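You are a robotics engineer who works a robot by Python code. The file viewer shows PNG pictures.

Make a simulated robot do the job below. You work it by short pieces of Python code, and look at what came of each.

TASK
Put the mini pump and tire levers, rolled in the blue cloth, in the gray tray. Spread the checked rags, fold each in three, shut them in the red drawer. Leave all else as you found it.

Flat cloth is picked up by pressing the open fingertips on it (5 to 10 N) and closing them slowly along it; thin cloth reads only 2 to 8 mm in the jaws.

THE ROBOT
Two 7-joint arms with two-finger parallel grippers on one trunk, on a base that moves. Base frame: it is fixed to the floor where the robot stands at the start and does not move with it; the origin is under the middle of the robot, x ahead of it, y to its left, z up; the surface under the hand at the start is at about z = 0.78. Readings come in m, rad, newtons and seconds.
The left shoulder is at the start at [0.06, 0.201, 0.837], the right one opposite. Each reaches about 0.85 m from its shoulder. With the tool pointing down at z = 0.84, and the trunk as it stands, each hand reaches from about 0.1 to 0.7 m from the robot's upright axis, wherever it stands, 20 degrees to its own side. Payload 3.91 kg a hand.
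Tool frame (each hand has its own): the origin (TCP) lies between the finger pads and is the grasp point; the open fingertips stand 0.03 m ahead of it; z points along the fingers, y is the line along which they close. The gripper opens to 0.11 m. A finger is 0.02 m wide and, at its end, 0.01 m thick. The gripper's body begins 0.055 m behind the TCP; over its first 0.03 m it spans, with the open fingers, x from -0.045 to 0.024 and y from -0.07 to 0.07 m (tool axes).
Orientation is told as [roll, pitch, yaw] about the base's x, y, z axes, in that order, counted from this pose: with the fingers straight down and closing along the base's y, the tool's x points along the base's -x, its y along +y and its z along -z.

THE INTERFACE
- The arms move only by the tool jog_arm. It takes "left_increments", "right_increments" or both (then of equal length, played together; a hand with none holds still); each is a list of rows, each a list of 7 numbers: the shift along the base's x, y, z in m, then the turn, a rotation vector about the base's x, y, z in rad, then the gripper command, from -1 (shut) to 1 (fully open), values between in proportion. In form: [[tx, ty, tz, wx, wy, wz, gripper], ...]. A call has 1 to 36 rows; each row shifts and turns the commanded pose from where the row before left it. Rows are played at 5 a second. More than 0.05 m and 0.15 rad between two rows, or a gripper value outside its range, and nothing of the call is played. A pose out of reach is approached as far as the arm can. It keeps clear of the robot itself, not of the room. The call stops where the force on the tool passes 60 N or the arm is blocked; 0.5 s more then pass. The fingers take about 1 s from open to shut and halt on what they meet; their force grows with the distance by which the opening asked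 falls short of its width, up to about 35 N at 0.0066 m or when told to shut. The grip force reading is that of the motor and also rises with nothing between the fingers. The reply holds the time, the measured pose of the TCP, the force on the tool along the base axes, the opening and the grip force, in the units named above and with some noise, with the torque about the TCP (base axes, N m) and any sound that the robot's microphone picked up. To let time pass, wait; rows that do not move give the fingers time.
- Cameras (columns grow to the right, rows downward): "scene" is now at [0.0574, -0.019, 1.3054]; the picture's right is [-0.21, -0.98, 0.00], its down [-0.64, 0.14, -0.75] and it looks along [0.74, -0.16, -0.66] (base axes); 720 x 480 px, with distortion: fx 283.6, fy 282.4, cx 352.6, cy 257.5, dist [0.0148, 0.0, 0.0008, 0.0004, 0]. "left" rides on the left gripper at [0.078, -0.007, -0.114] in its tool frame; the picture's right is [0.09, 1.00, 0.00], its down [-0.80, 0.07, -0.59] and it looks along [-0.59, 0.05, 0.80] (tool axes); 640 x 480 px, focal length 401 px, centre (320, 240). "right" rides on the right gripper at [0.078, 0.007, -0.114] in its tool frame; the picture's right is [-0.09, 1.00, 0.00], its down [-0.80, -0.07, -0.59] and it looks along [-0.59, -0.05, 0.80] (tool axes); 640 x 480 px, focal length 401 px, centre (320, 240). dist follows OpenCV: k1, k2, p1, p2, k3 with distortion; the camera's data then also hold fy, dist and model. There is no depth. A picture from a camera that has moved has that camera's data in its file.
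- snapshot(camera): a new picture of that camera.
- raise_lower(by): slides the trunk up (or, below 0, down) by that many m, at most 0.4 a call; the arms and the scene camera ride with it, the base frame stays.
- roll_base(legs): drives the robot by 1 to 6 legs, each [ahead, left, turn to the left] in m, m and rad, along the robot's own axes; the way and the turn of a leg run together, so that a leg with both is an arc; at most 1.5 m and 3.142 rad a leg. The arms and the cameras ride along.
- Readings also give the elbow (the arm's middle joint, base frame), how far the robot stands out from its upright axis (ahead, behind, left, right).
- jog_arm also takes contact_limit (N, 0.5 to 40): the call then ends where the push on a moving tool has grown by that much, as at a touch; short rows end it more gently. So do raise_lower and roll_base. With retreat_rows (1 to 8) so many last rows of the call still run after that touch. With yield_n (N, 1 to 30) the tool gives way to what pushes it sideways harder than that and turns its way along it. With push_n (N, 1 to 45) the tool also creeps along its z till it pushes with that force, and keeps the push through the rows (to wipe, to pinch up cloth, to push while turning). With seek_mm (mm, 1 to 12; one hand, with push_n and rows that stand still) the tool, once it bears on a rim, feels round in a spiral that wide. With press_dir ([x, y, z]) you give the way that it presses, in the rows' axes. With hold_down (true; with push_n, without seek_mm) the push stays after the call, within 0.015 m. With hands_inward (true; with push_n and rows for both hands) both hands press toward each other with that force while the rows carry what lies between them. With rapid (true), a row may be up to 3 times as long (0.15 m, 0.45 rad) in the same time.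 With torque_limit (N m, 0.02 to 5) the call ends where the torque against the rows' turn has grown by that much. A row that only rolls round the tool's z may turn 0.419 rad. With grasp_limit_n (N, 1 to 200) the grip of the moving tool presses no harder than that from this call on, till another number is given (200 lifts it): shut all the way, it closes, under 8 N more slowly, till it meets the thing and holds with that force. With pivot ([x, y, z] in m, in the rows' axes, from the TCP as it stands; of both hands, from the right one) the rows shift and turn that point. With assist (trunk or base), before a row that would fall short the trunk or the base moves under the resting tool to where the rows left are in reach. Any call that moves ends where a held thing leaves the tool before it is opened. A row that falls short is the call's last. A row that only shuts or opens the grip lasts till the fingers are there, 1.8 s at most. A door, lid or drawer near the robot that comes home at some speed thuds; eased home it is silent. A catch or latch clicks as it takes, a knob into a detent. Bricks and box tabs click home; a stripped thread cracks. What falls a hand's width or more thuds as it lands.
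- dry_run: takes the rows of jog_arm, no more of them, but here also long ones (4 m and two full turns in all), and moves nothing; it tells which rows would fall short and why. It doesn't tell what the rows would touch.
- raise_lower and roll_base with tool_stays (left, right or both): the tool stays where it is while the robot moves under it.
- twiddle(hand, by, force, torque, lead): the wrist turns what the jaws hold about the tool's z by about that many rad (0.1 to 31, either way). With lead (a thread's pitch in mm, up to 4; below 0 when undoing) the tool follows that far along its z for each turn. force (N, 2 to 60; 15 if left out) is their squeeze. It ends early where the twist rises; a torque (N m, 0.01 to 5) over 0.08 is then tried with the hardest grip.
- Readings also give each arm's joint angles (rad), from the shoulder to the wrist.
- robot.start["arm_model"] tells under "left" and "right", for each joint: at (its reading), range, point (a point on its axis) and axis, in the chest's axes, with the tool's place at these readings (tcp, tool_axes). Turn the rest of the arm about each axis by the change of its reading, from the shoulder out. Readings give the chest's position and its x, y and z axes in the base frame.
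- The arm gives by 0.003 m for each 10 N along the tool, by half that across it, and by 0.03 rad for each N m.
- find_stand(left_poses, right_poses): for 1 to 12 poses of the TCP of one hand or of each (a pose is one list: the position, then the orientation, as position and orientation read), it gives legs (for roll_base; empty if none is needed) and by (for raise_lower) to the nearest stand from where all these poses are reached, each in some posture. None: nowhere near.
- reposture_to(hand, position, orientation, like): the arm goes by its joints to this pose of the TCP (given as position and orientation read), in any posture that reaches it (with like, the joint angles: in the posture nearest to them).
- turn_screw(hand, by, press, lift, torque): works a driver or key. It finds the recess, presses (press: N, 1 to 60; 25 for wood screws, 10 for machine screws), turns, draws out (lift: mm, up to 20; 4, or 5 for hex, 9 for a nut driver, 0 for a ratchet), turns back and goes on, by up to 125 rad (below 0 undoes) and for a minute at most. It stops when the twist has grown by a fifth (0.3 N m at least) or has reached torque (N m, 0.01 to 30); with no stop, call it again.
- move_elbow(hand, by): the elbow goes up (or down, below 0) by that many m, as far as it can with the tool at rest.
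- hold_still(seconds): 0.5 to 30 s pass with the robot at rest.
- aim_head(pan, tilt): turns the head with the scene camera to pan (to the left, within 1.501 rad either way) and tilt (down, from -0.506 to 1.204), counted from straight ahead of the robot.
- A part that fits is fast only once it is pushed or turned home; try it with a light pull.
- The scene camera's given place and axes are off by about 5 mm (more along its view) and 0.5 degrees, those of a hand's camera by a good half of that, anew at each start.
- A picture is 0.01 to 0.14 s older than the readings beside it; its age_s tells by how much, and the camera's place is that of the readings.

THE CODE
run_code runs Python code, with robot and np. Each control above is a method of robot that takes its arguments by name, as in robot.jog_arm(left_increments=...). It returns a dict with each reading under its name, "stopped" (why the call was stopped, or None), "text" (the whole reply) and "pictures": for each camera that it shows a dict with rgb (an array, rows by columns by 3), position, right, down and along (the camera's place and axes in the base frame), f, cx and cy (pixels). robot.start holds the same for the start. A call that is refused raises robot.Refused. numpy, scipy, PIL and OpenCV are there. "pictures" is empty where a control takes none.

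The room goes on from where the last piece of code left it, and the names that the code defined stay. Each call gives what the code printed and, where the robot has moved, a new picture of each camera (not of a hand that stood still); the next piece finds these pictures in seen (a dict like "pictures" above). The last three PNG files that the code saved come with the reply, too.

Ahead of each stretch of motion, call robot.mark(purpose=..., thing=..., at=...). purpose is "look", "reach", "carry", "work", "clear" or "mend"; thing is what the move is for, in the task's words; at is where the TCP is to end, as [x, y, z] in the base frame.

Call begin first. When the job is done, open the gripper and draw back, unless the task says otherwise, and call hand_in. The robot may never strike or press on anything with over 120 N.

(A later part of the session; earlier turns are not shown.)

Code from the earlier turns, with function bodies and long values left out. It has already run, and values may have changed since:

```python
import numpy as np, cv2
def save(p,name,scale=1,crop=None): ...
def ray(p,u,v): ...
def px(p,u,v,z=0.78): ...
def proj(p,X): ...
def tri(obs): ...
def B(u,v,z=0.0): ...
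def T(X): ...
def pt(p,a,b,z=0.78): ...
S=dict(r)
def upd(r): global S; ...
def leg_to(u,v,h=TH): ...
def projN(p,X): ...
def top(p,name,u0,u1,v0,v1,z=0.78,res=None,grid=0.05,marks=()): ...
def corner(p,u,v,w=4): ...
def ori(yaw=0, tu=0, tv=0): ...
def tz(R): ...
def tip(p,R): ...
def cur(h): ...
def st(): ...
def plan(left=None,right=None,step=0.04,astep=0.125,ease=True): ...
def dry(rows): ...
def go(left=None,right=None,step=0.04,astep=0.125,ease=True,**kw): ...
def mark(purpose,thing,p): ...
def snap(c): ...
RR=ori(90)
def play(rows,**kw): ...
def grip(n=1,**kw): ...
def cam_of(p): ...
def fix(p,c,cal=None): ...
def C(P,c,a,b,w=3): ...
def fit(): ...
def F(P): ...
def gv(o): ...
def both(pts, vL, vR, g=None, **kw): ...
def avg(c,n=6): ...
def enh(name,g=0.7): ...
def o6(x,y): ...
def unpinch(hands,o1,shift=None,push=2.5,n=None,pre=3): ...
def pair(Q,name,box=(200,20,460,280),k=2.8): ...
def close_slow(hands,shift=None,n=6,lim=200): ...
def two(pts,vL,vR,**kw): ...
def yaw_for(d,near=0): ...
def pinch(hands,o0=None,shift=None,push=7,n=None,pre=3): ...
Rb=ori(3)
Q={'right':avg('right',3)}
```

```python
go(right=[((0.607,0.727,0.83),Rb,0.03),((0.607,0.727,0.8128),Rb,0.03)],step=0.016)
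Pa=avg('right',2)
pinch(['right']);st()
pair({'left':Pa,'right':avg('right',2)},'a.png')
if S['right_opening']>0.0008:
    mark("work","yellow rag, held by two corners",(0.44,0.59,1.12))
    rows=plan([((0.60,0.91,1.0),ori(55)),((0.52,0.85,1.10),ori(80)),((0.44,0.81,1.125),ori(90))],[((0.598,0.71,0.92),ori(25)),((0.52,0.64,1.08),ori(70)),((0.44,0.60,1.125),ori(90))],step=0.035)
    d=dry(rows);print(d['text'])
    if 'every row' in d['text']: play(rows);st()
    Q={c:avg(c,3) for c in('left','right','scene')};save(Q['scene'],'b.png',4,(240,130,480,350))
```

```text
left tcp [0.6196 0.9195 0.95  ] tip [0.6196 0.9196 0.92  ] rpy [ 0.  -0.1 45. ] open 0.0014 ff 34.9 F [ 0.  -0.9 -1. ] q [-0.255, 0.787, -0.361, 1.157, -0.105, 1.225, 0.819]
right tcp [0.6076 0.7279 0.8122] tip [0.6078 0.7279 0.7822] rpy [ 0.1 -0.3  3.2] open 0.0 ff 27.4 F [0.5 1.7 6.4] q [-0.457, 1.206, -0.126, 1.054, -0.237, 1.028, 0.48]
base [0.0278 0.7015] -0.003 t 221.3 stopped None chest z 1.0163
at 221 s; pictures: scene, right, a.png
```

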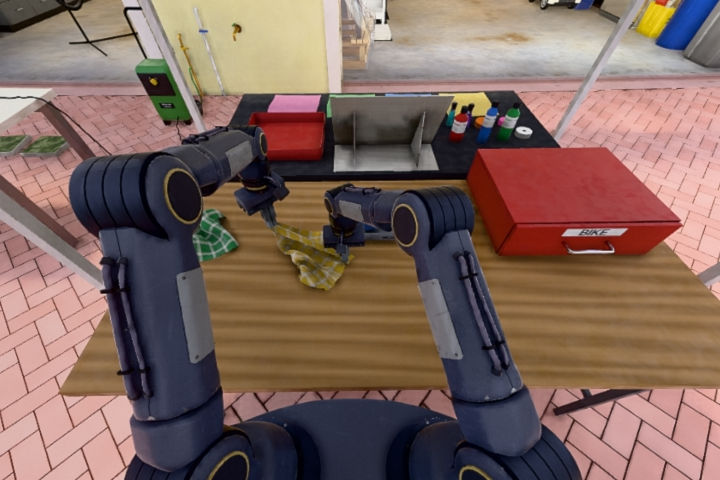

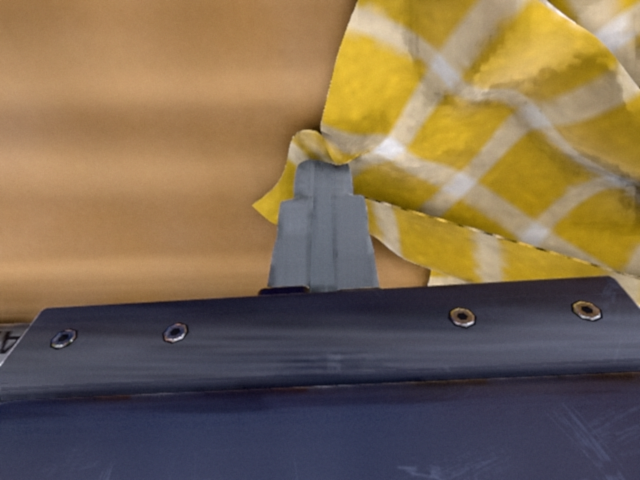

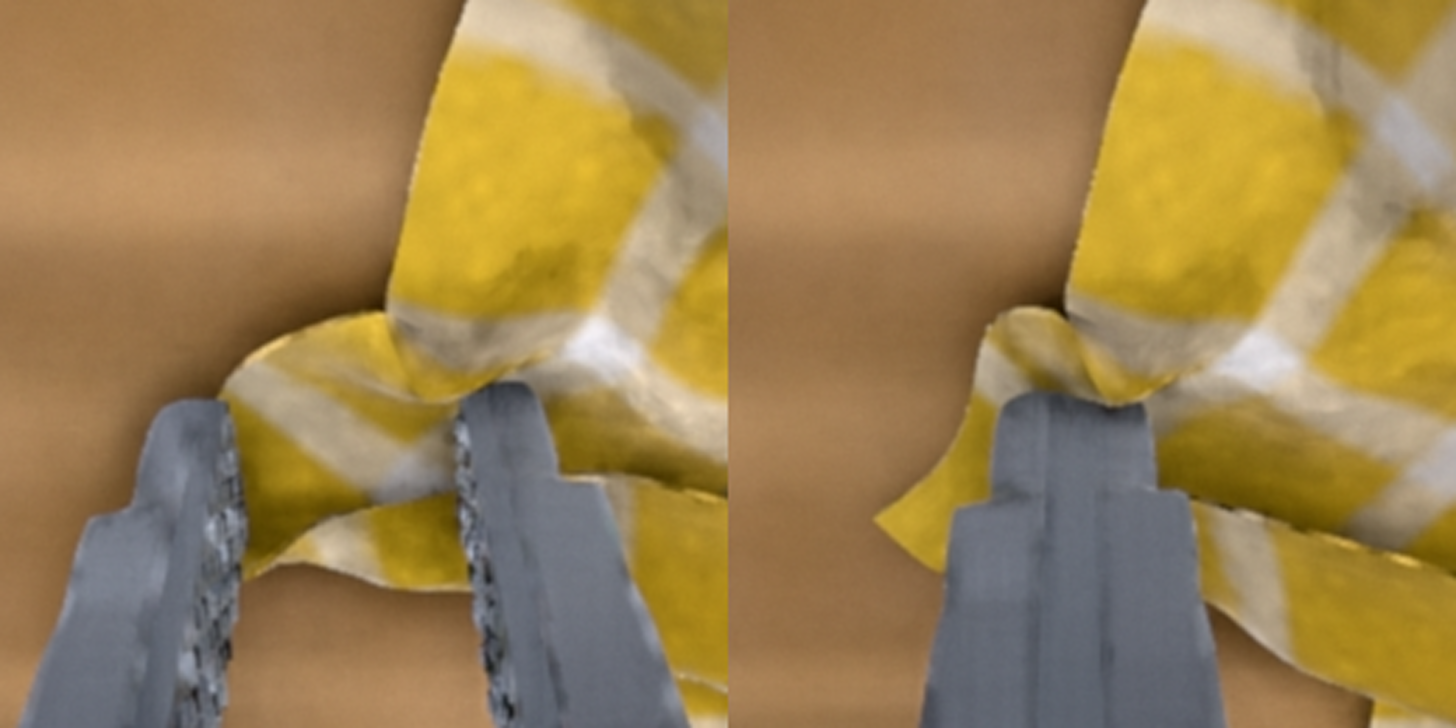

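```python
go(right=[((0.607,0.726,0.835),Rb,0.005),((0.612,0.715,0.86),ori(45),0.04),((0.618,0.715,0.855),ori(90),0.05)],step=0.02);st()
Q={c:avg(c,3) for c in('right','scene','left')}
top(Q['right'],'a.png',0.55,0.68,0.67,0.80,z=0.783,grid=0.01)
```

```text
left tcp [0.6196 0.9195 0.9503] tip [0.6197 0.9196 0.9203] rpy [ 0.  -0.2 45. ] open 0.0014 ff 34.5 F [ 0.6 -0.2 -0.4] q [-0.257, 0.787, -0.361, 1.159, -0.105, 1.225, 0.819]
right tcp [0.6181 0.7133 0.8516] tip [0.618  0.713  0.8216] rpy [ 0.1  0.5 89.7] open 0.0497 ff 0.0 F [-0.4 -0.1  0.3] q [-0.316, 1.155, 0.162, 1.007, -0.52, 1.182, -0.929]
base [0.0278 0.7015] -0.003 t 224.8 stopped None chest z 1.0163
at 225 s; pictures: scene, right, a.png
```

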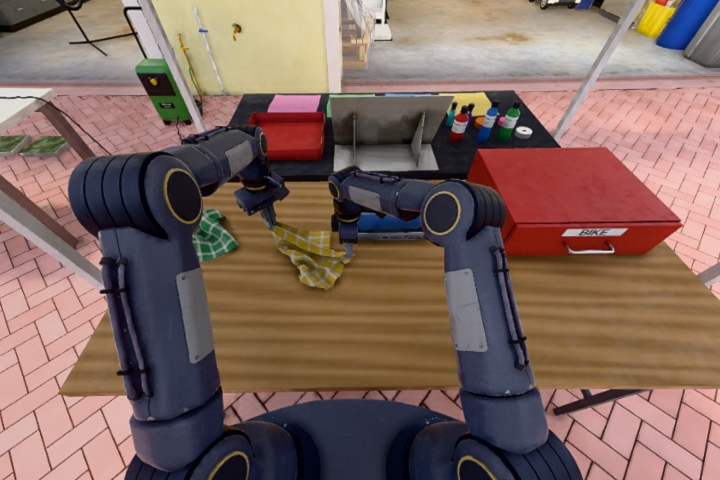

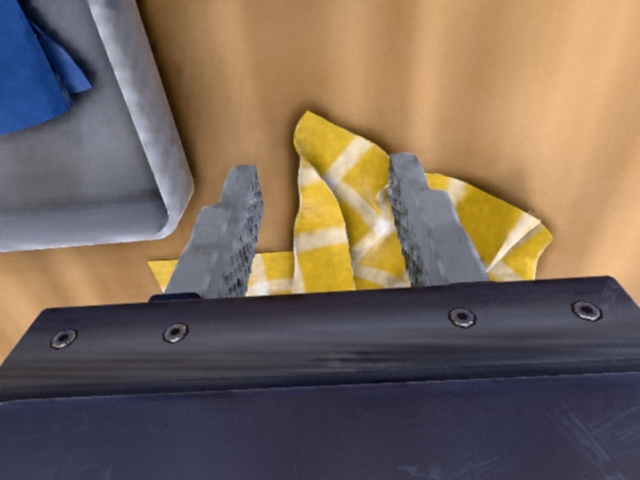

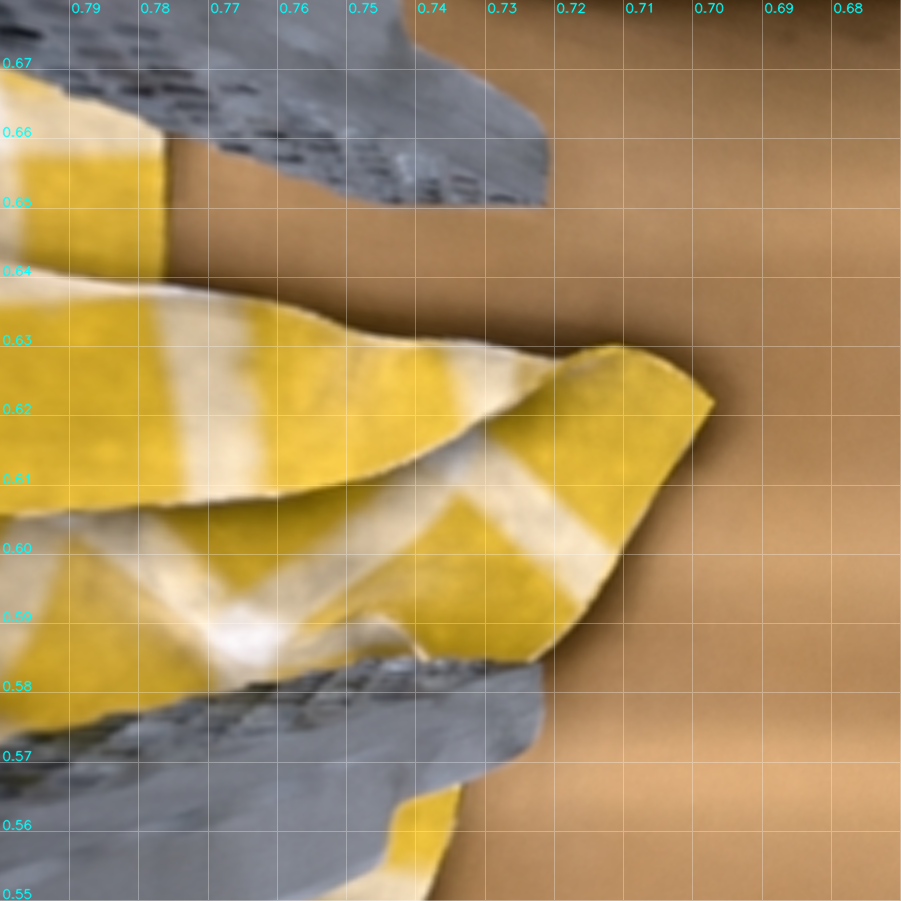

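```python
go(right=[((0.622,0.718,0.83),RR,0.036),((0.622,0.718,0.8122),RR,0.036)],step=0.014)
Pa=avg('right',2)
close_slow(['right'],{'right':(0.003,0,0)});st()
pair({'left':Pa,'right':avg('right',2)},'a.png')
if S['right_opening']>0.0006:
    mark("work","yellow rag, held by two corners",(0.44,0.59,1.12))
    rows=plan([((0.60,0.91,1.0),ori(55)),((0.52,0.85,1.10),ori(80)),((0.44,0.81,1.125),ori(90))],[((0.605,0.705,0.92),RR),((0.52,0.635,1.08),RR),((0.44,0.59,1.125),RR)],step=0.035)
    d=dry(rows);print(d['text'])
    if 'every row' in d['text']: play(rows);st()
    Q={c:avg(c,3) for c in('left','right','scene')};save(Q['scene'],'b.png',4,(240,130,480,350))
```

```text
left tcp [0.6196 0.9195 0.9503] tip [0.6197 0.9196 0.9203] rpy [ 0.  -0.2 45. ] open 0.0014 ff 34.9 F [ 0.5 -0.2 -0.5] q [-0.257, 0.787, -0.361, 1.159, -0.105, 1.225, 0.819]
right tcp [0.6247 0.719  0.8124] tip [0.6248 0.7191 0.7824] rpy [-0.2 -0.2 90.2] open 0.0018 ff 35.0 F [-0.3  0.   0.5] q [-0.3, 1.236, 0.155, 0.976, -0.529, 1.119, -0.939]
base [0.0278 0.7015] -0.003 t 229.7 stopped None chest z 1.0163
every row is in reach
left tcp [0.4401 0.8101 1.1248] tip [0.4401 0.8101 1.0948] rpy [ 0.1  0.  90. ] open 0.0014 ff 34.6 F [ 0.3 -0.  -0.1] q [-0.901, 0.309, -0.51, 1.491, -0.173, 1.52, 1.995]
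right tcp [0.44   0.5896 1.1247] tip [0.44   0.5897 1.0947] rpy [ 0.1 -0.3 89.7] open 0.0018 ff 35.4 F [-0.4 -0.   0.3] q [-0.309, 0.281, 0.246, 1.492, -0.36, 1.567, -0.981]
base [0.0278 0.7015] -0.003 t 233.5 stopped None chest z 1.0163
at 235 s; pictures: scene, right, left, a.png, b.png
```

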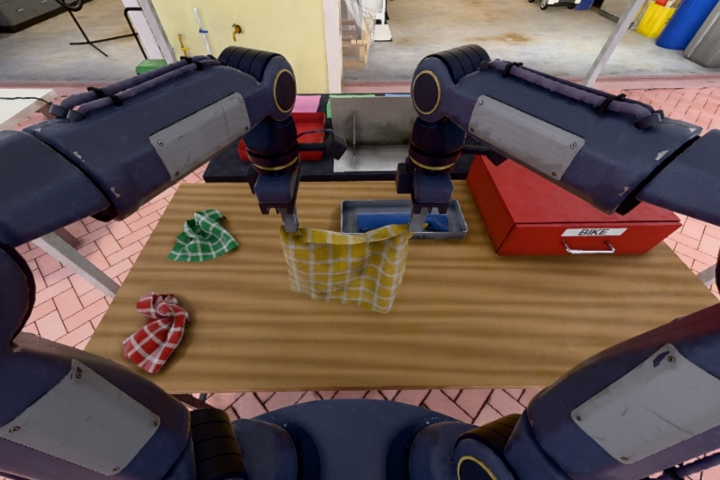

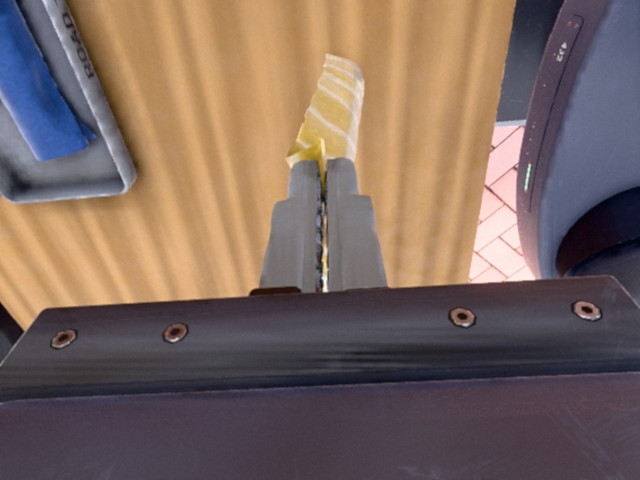

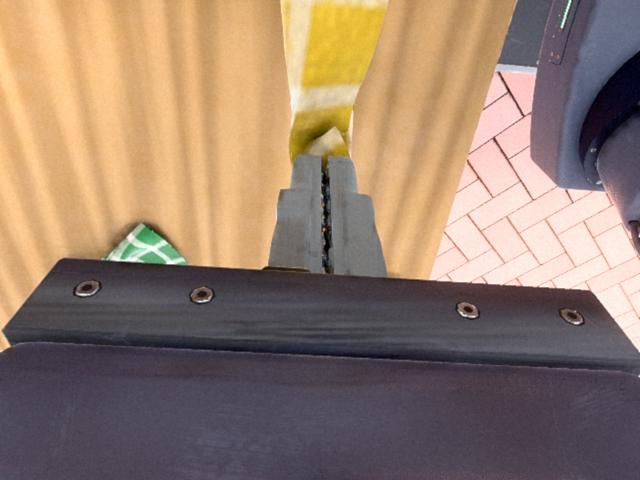

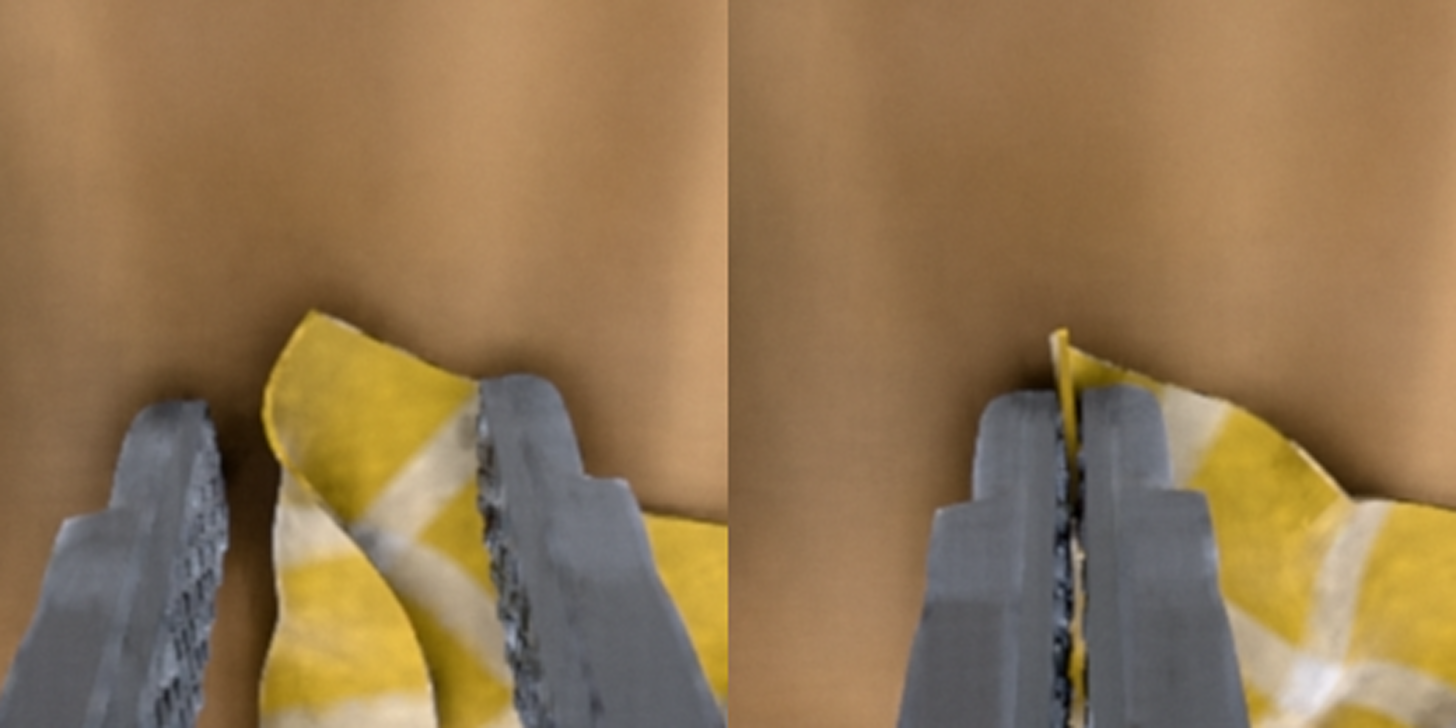

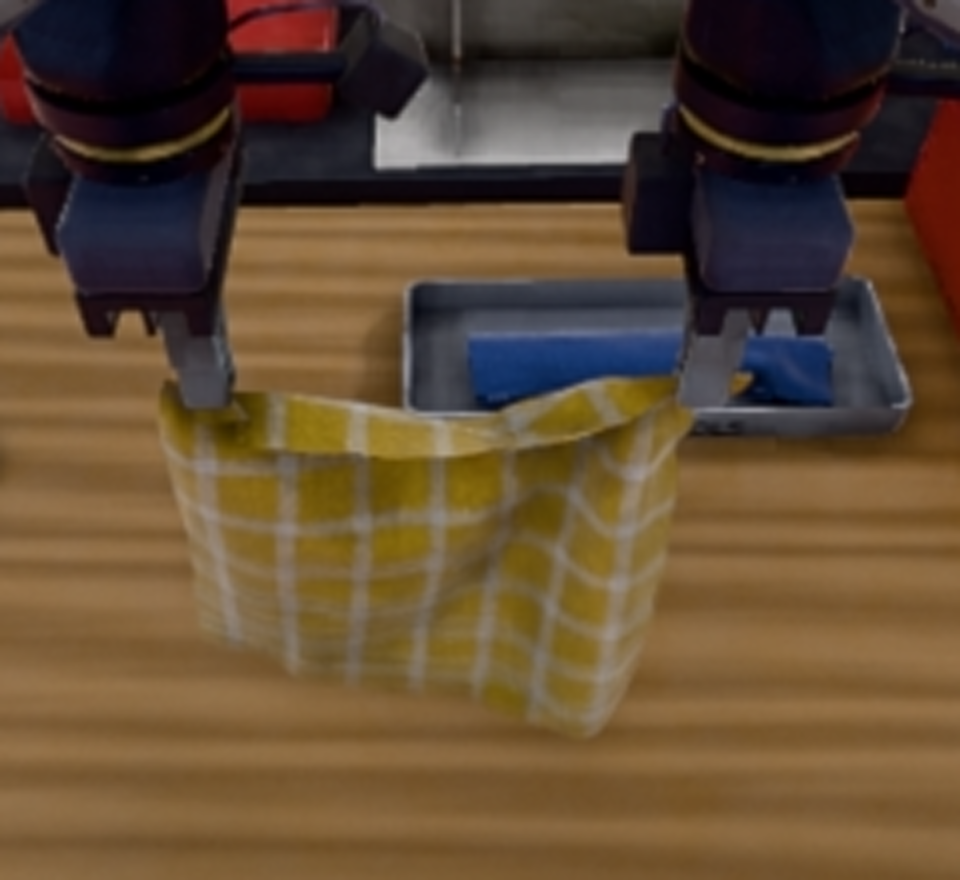

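```python
mark("work","yellow rag, spread on the table",(0.325,0.615,0.815))
go([((0.44,0.822,1.125),ori(90))],[((0.44,0.578,1.125),RR)],step=0.003,ease=False,contact_limit=1.5);st()
r=upd(robot.roll_base(legs=[leg_to(0.025,0.50)]));st()
Q={c:avg(c,3) for c in('scene',)};save(Q['scene'],'b.png',4,(240,130,480,350))
```

```text
left tcp [0.4403 0.8217 1.1253] tip [0.4402 0.8217 1.0953] rpy [ 0.1  0.  89.9] open 0.0014 ff 35.0 F [ 0.  -0.5 -0.2] q [-0.887, 0.291, -0.518, 1.497, -0.182, 1.522, 1.972]
right tcp [0.4404 0.578  1.1249] tip [0.4404 0.5779 1.0949] rpy [ 0.1  0.2 90.3] open 0.0018 ff 35.0 F [-0.2  1.1  0.1] q [-0.291, 0.267, 0.239, 1.497, -0.365, 1.571, -1.016]
base [0.0278 0.7015] -0.003 t 236.2 stopped None chest z 1.0163
left tcp [0.4367 0.6198 1.1253] tip [0.4366 0.6198 1.0953] rpy [ 0.1  0.  90.1] open 0.0014 ff 34.6 F [ 0.2 -1.  -0.5] q [-0.888, 0.29, -0.517, 1.501, -0.182, 1.522, 1.974]
right tcp [0.4376 0.3762 1.1251] tip [0.4376 0.3762 1.0951] rpy [ 0.2  0.2 90.4] open 0.0018 ff 34.9 F [-0.2  0.6  0.1] q [-0.293, 0.267, 0.239, 1.497, -0.365, 1.573, -1.014]
base [0.0282 0.4993] 0.001 t 238.3 stopped None chest z 1.0163
at 239 s; pictures: scene, right, left, b.png
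```

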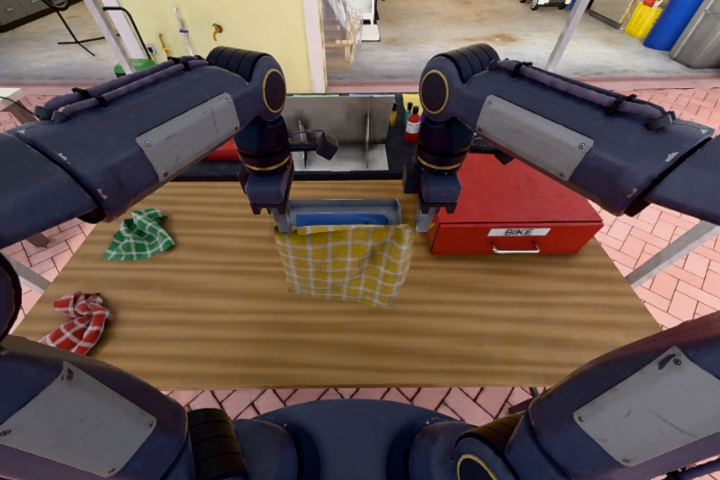

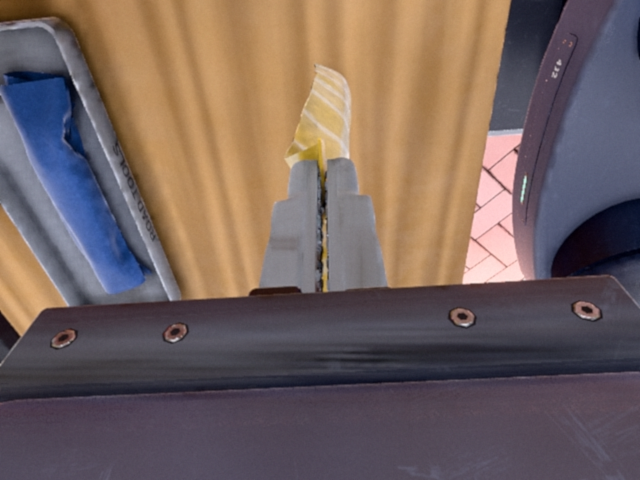

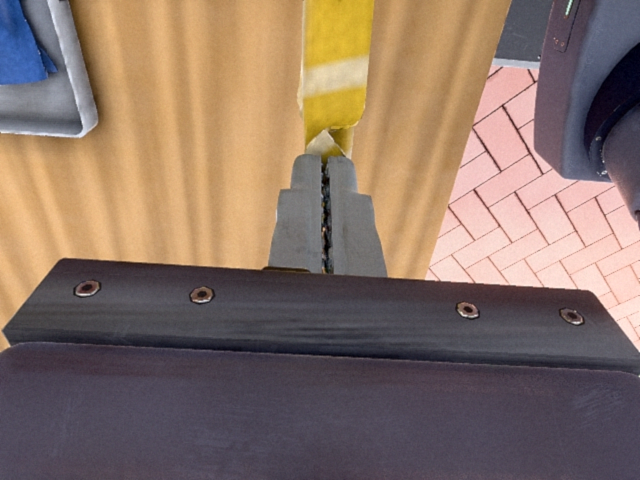

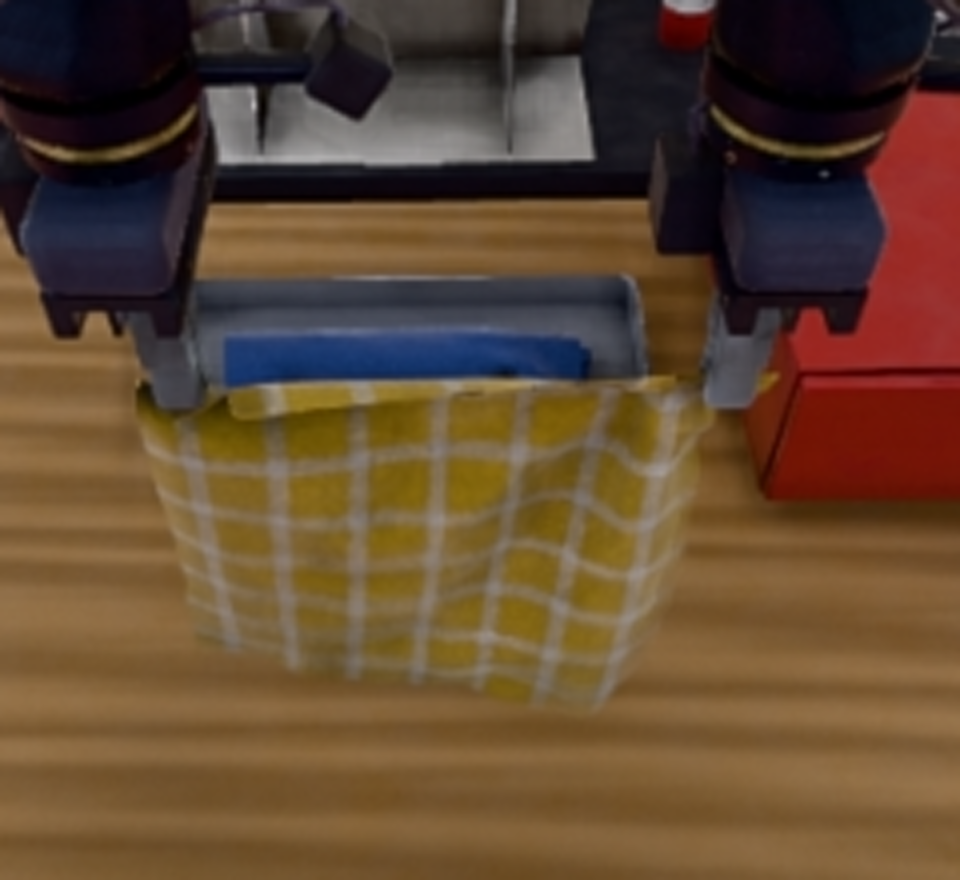

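```python
R90=ori(90)
def lay(path,vL,vR,RLh,RRh,step=0.022): return plan([((u,vL,z+0.03),RLh) for u,z in path],[((u,vR,z+0.03),RRh) for u,z in path],step=step)
rows=lay([(0.56,1.09),(0.645,1.075),(0.645,1.055),(0.59,1.015),(0.47,0.905),(0.37,0.82),(0.33,0.792)],0.617,0.379,R90,RR,step=[0.03,0.025,0.012,0.02,0.025,0.025,0.02])
d=dry(rows);print(len(rows['left']),d['text'])
if 'every row' in d['text']: play(rows);st()
Q={c:avg(c,3) for c in('left','right','scene')};top(Q['scene'],'b.png',0.25,0.70,0.28,0.72,z=0.783)
```

```text
28 every row is in reach
left tcp [0.3292 0.6171 0.8222] tip [0.3292 0.6171 0.7922] rpy [ 0.1  0.  90.1] open 0.0014 ff 34.9 F [ 0.3 -0.1 -0.1] q [-0.789, 0.637, -0.527, 2.339, -0.075, 0.353, 1.981]
right tcp [0.3294 0.3794 0.8221] tip [0.3294 0.3793 0.7921] rpy [ 0.   0.2 90. ] open 0.0018 ff 34.9 F [-0.1  0.2  0.4] q [-0.333, 0.564, -0.01, 2.34, -0.78, 0.478, -0.508]
base [0.0283 0.4992] 0.001 t 246.0 stopped None chest z 1.0163
at 246 s; pictures: scene, right, left, b.png
```

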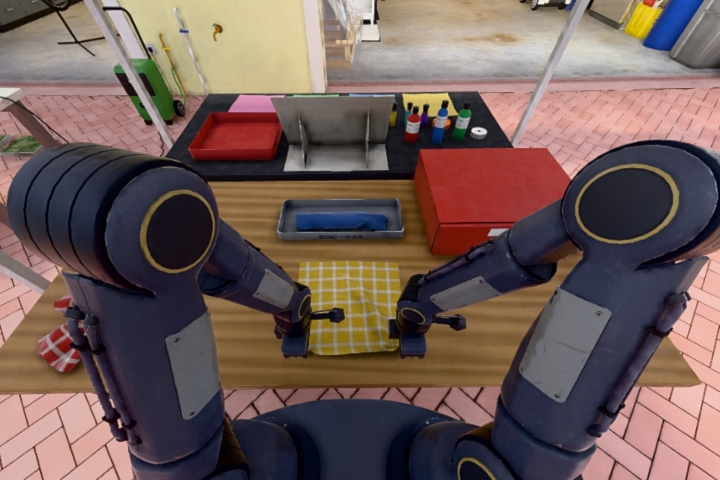

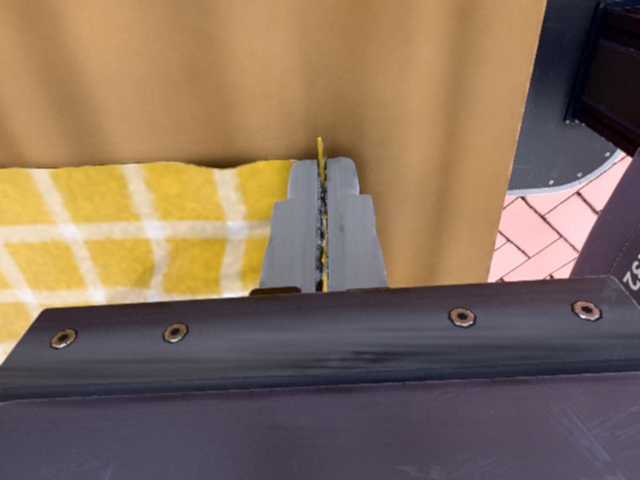

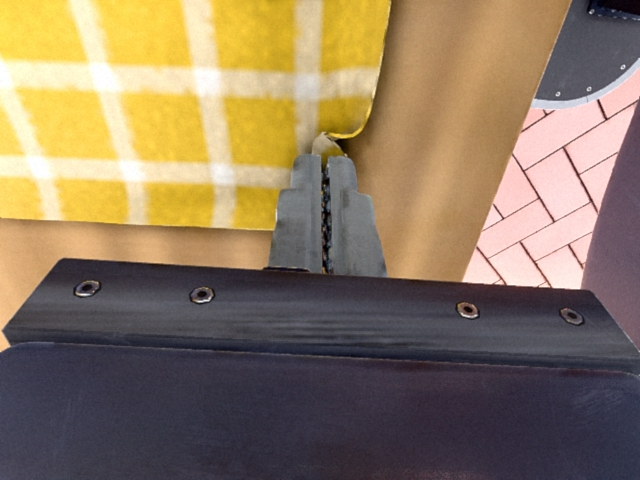

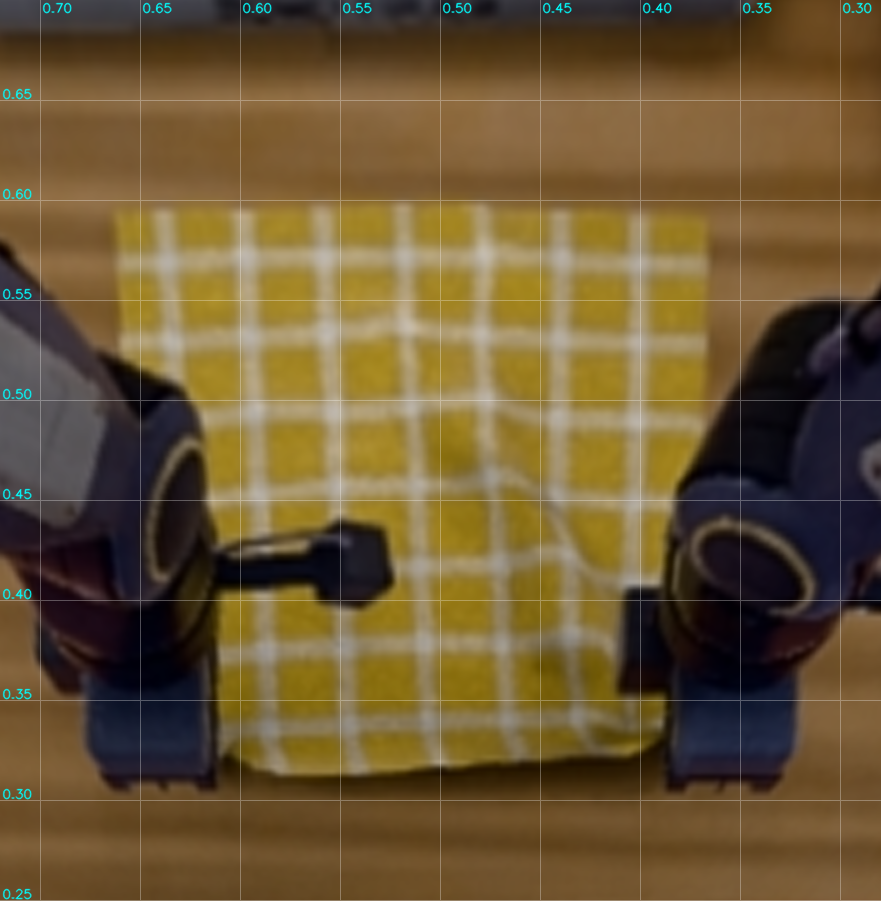

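```python
mark("clear","yellow rag",(0.33,0.66,0.90))
grip(left=0.024,right=0.024)
Pa={c:avg(c,2) for c in('left','right')};pair(Pa,'a.png')
go([((0.322,0.628,0.835),R90,0.026),((0.33,0.66,0.90),ori(60),0.026)],[((0.32,0.372,0.835),RR,0.026),((0.33,0.35,0.90),RR,0.026)],step=0.025);st()
Q={c:avg(c,3) for c in('left','right','scene')};top(Q['scene'],'b.png',0.25,0.70,0.28,0.72,z=0.783)
```

```text
left tcp [0.3302 0.6601 0.9005] tip [0.3302 0.6601 0.8705] rpy [ 0.   0.  59.7] open 0.0266 ff 0.1 F [-0.   0.1 -0.6] q [-0.777, 0.265, -0.552, 2.32, -0.318, 0.7, 1.531]
right tcp [0.3305 0.3498 0.8998] tip [0.3305 0.35   0.8698] rpy [ 0.1 -0.3 90. ] open 0.0238 ff 0.1 F [-0.4 -0.   0.3] q [-0.197, 0.253, 0.126, 2.311, -0.529, 0.766, -0.831]
base [0.0283 0.4992] 0.001 t 248.5 stopped None chest z 1.0163
at 249 s; pictures: scene, right, left, a.png, b.png
```

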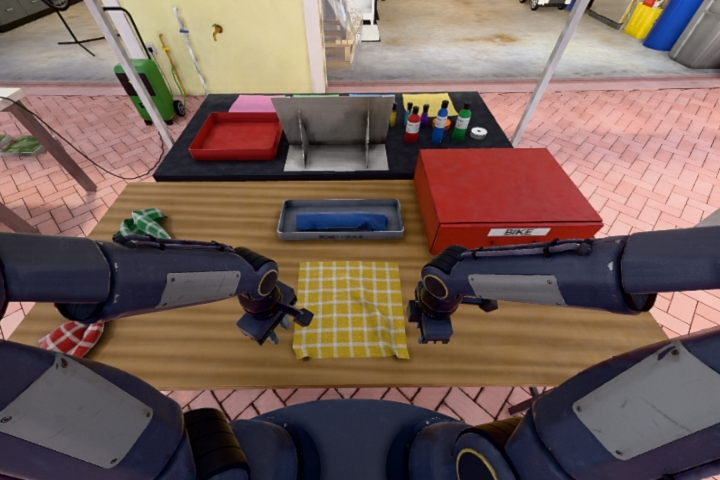

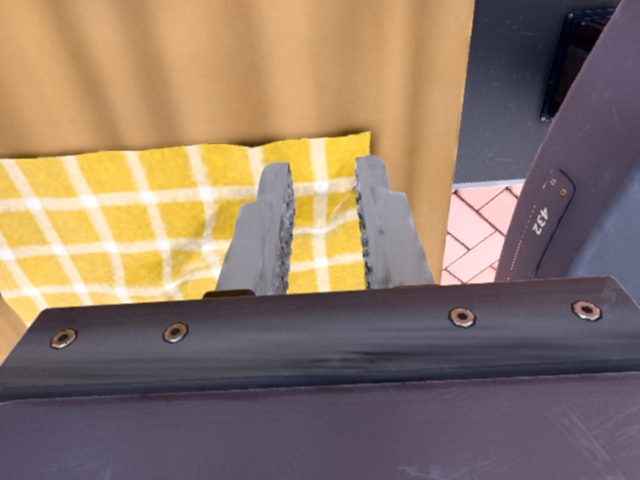

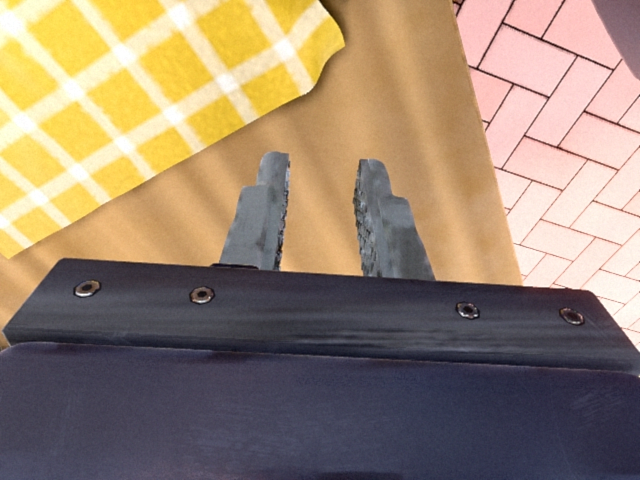

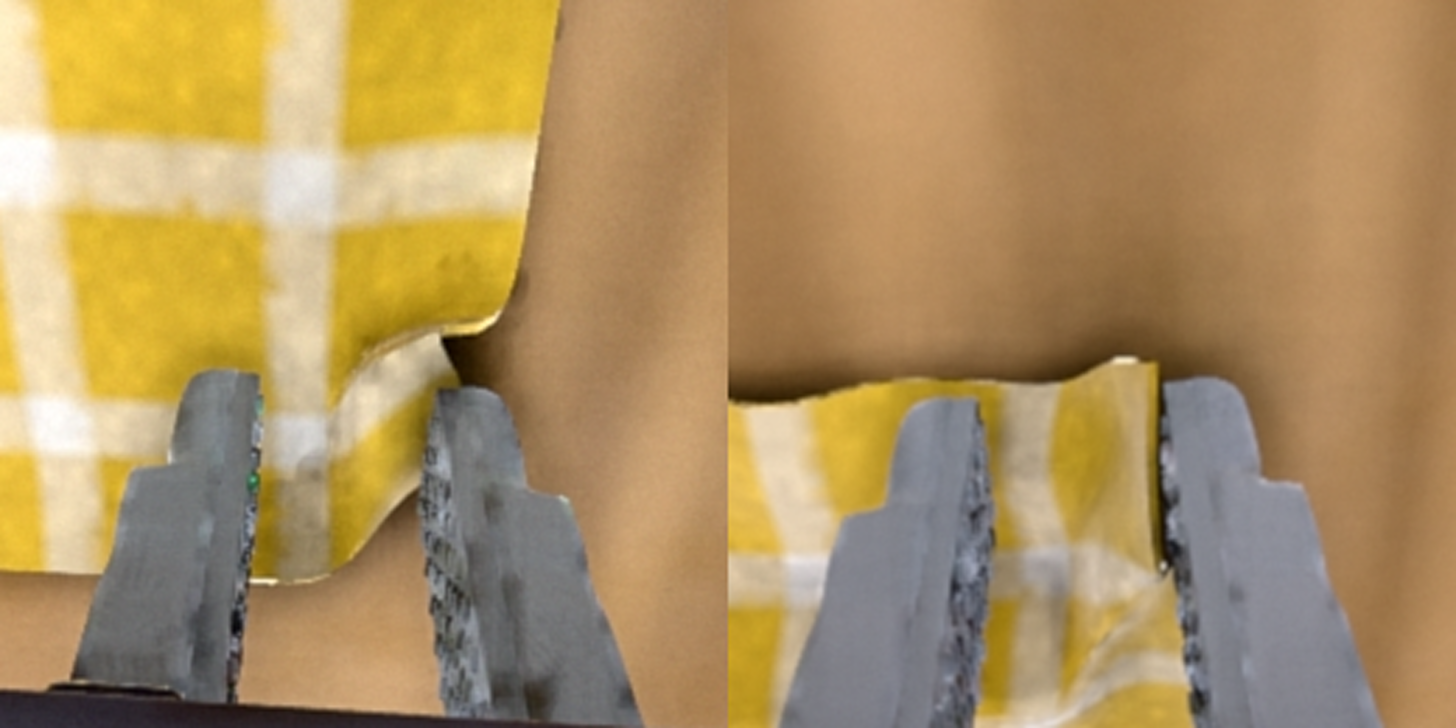

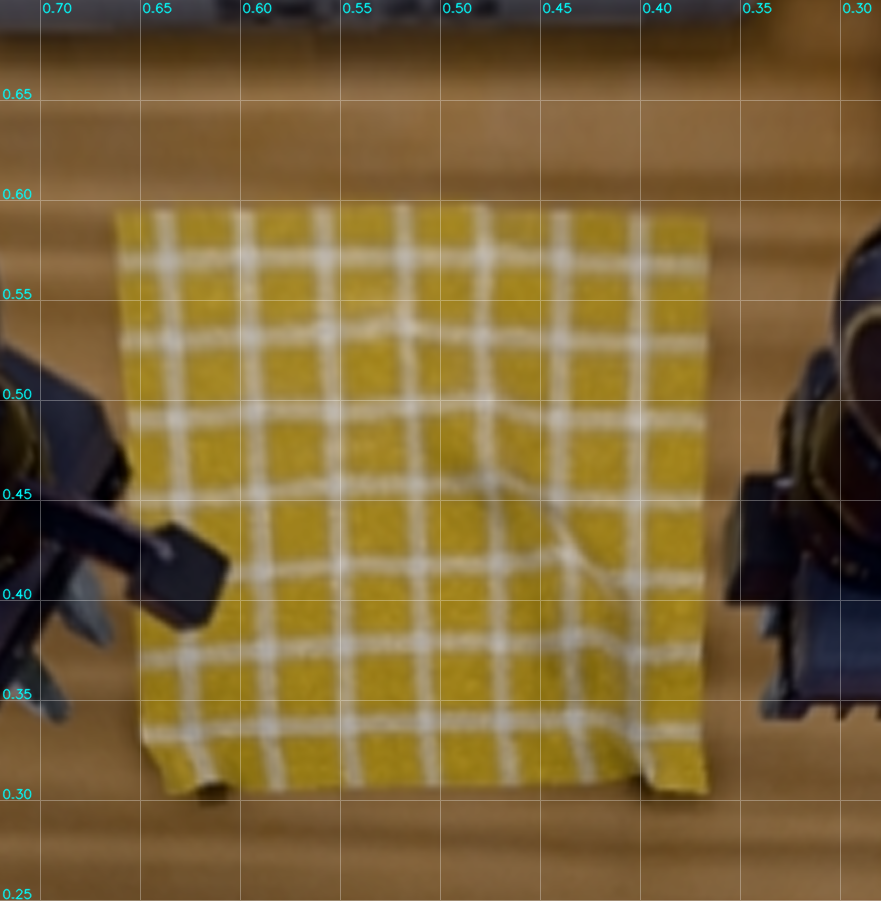

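```python
mark("reach","green checked rag",(0.58,1.24,0.97))
go([((0.58,0.67,0.98),ori(0),0.026)],[((0.57,0.43,0.98),ori(30),0.026)])
r=upd(robot.roll_base(legs=[leg_to(0.025,1.07)]));st()
Q={c:avg(c,6) for c in('left','right','scene')}
save(Q['scene'],'b.png',7,(250,190,410,290))
```

```text
left tcp [0.5785 1.2458 0.9794] tip [0.5785 1.2456 0.9494] rpy [-0.3  0.   0. ] open 0.0266 ff 0.0 F [ 0.1 -0.2  0.1] q [-0.316, 0.674, -0.234, 1.295, -0.209, 1.237, 0.206]
right tcp [0.5684 1.0063 0.9797] tip [0.5683 1.0062 0.9497] rpy [-0.2  0.3 29.9] open 0.0238 ff 0.0 F [-0.2 -0.1  0.6] q [-0.379, 0.756, -0.026, 1.253, -0.328, 1.278, -0.049]
base [0.0249 1.0737] -0.003 t 254.5 stopped None chest z 1.0163
at 254 s; pictures: scene, right, left, b.png
```

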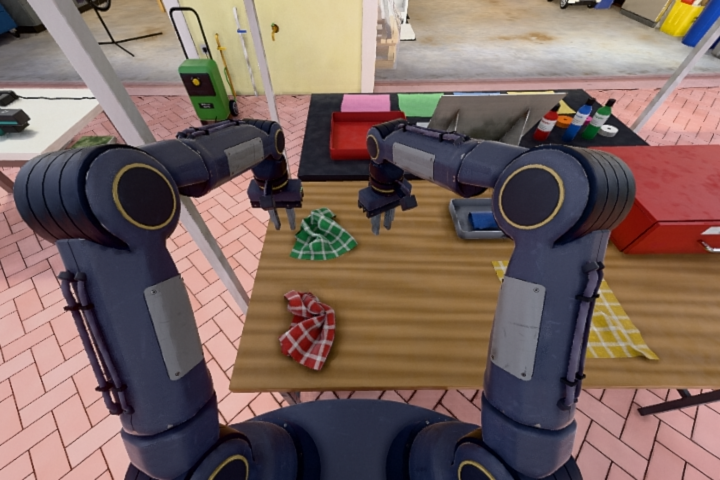

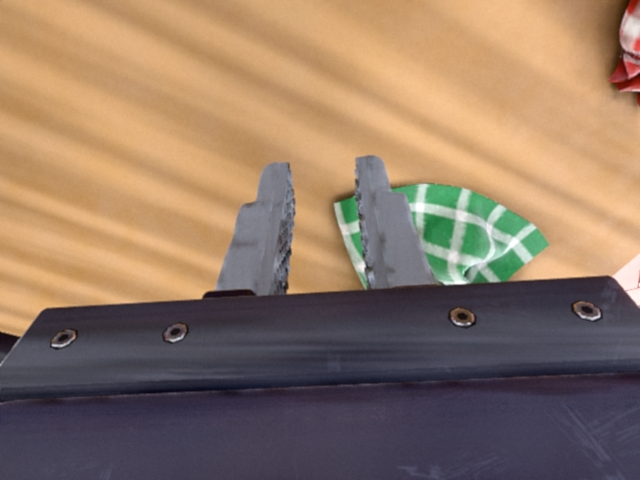

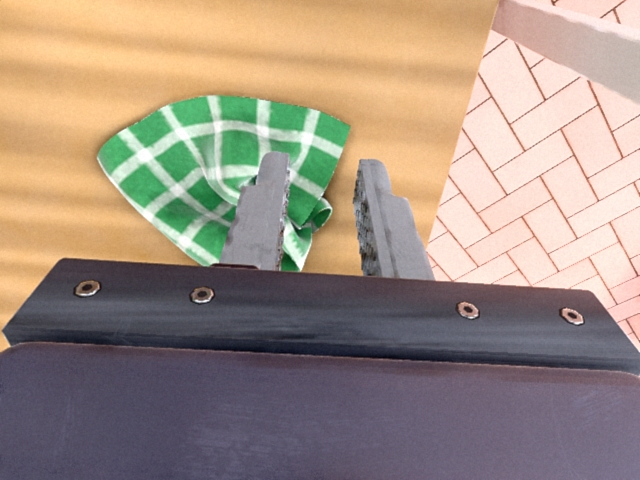

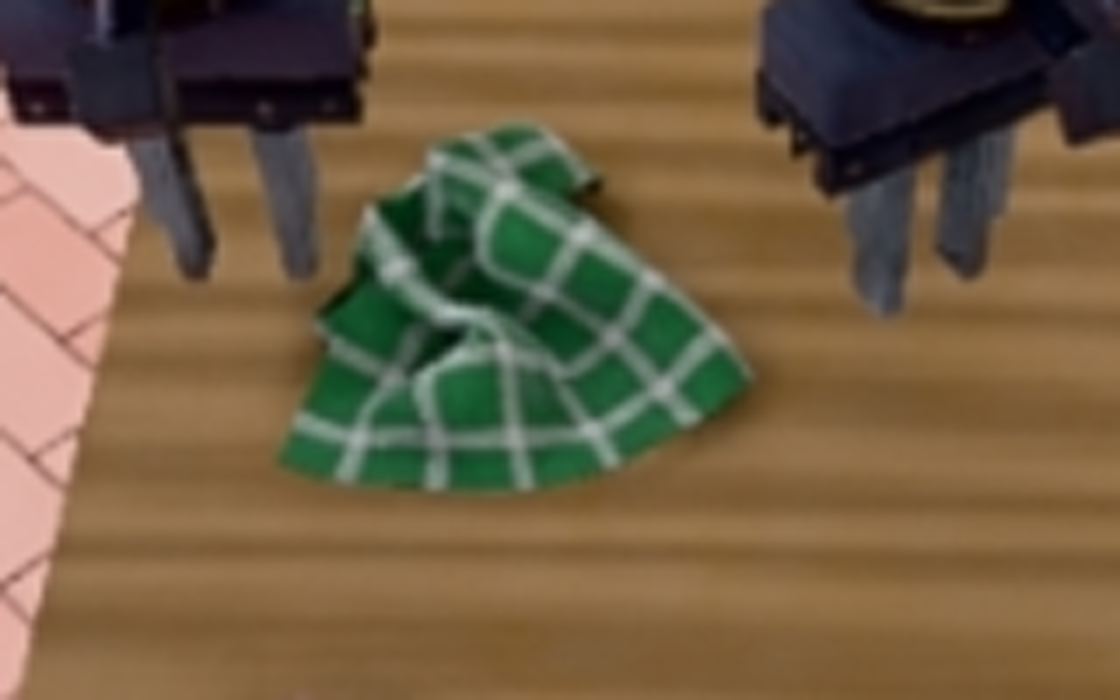

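```python
def corner_plan(p,c0,c1,c2,depth=0.022,z=0.7815,near=0):
    A=pt(p,*c0,z);e1=pt(p,*c1,z)-A;e2=pt(p,*c2,z)-A
    b=e1/np.linalg.norm(e1)+e2/np.linalg.norm(e2);b[2]=0;b/=np.linalg.norm(b)
    return A,b,A+b*depth,yaw_for(b,near)
A,bis,c,yw=corner_plan(Q['left'],(350.5,126),(320,111),(343,150));print(A,bis,c,yw)
X,e=tri([(Q['left'],350.5,126),(Q['right'],550,244),(Q['scene'],250+278/7-.4,190+465/7-.4)]);print(T(X),e)
Rk=ori(yw)
mark("reach","green rag's corner",(c[0],c[1],0.812))
rows=plan([((c[0]-0.005,c[1],0.89),Rk,0.024),((c[0],c[1],0.845),Rk,0.024)],[((0.50,0.93,0.96),ori(50),0.024),((0.47,0.88,0.95),ori(60),0.024)]);print(dry(rows)['text'])
play(rows);st()
Q={'left':avg('left',3)}
top(Q['left'],'a.png',0.57,0.69,1.20,1.32,z=0.7815,grid=0.01,marks=[c,A])
```

```text
[0.618  1.2737 0.7815] [ 0.4949 -0.869   0.    ] [0.6289 1.2546 0.7815] 29.661942567421306
[0.6172 1.2734 0.7819] [array([-0.2, -0.8]), array([-0.5, -0. ]), array([-0.2, -0.1])]
every row is in reach
left tcp [0.6291 1.2547 0.845 ] tip [0.629  1.2547 0.815 ] rpy [ 0.1  0.1 29.6] open 0.0234 ff 0.1 F [-0.4  0.2  0.2] q [-0.232, 0.991, -0.325, 1.168, -0.093, 1.028, 0.616]
right tcp [0.4694 0.8802 0.9503] tip [0.4694 0.8804 0.9203] rpy [ 0.1 -0.4 60. ] open 0.0238 ff 0.1 F [-0.2  0.1  0.6] q [-0.11, 0.398, 0.031, 1.792, -0.414, 1.037, -0.684]
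base [0.0249 1.0738] -0.003 t 256.3 stopped None chest z 1.0163
at 256 s; pictures: scene, right, left, a.png
```

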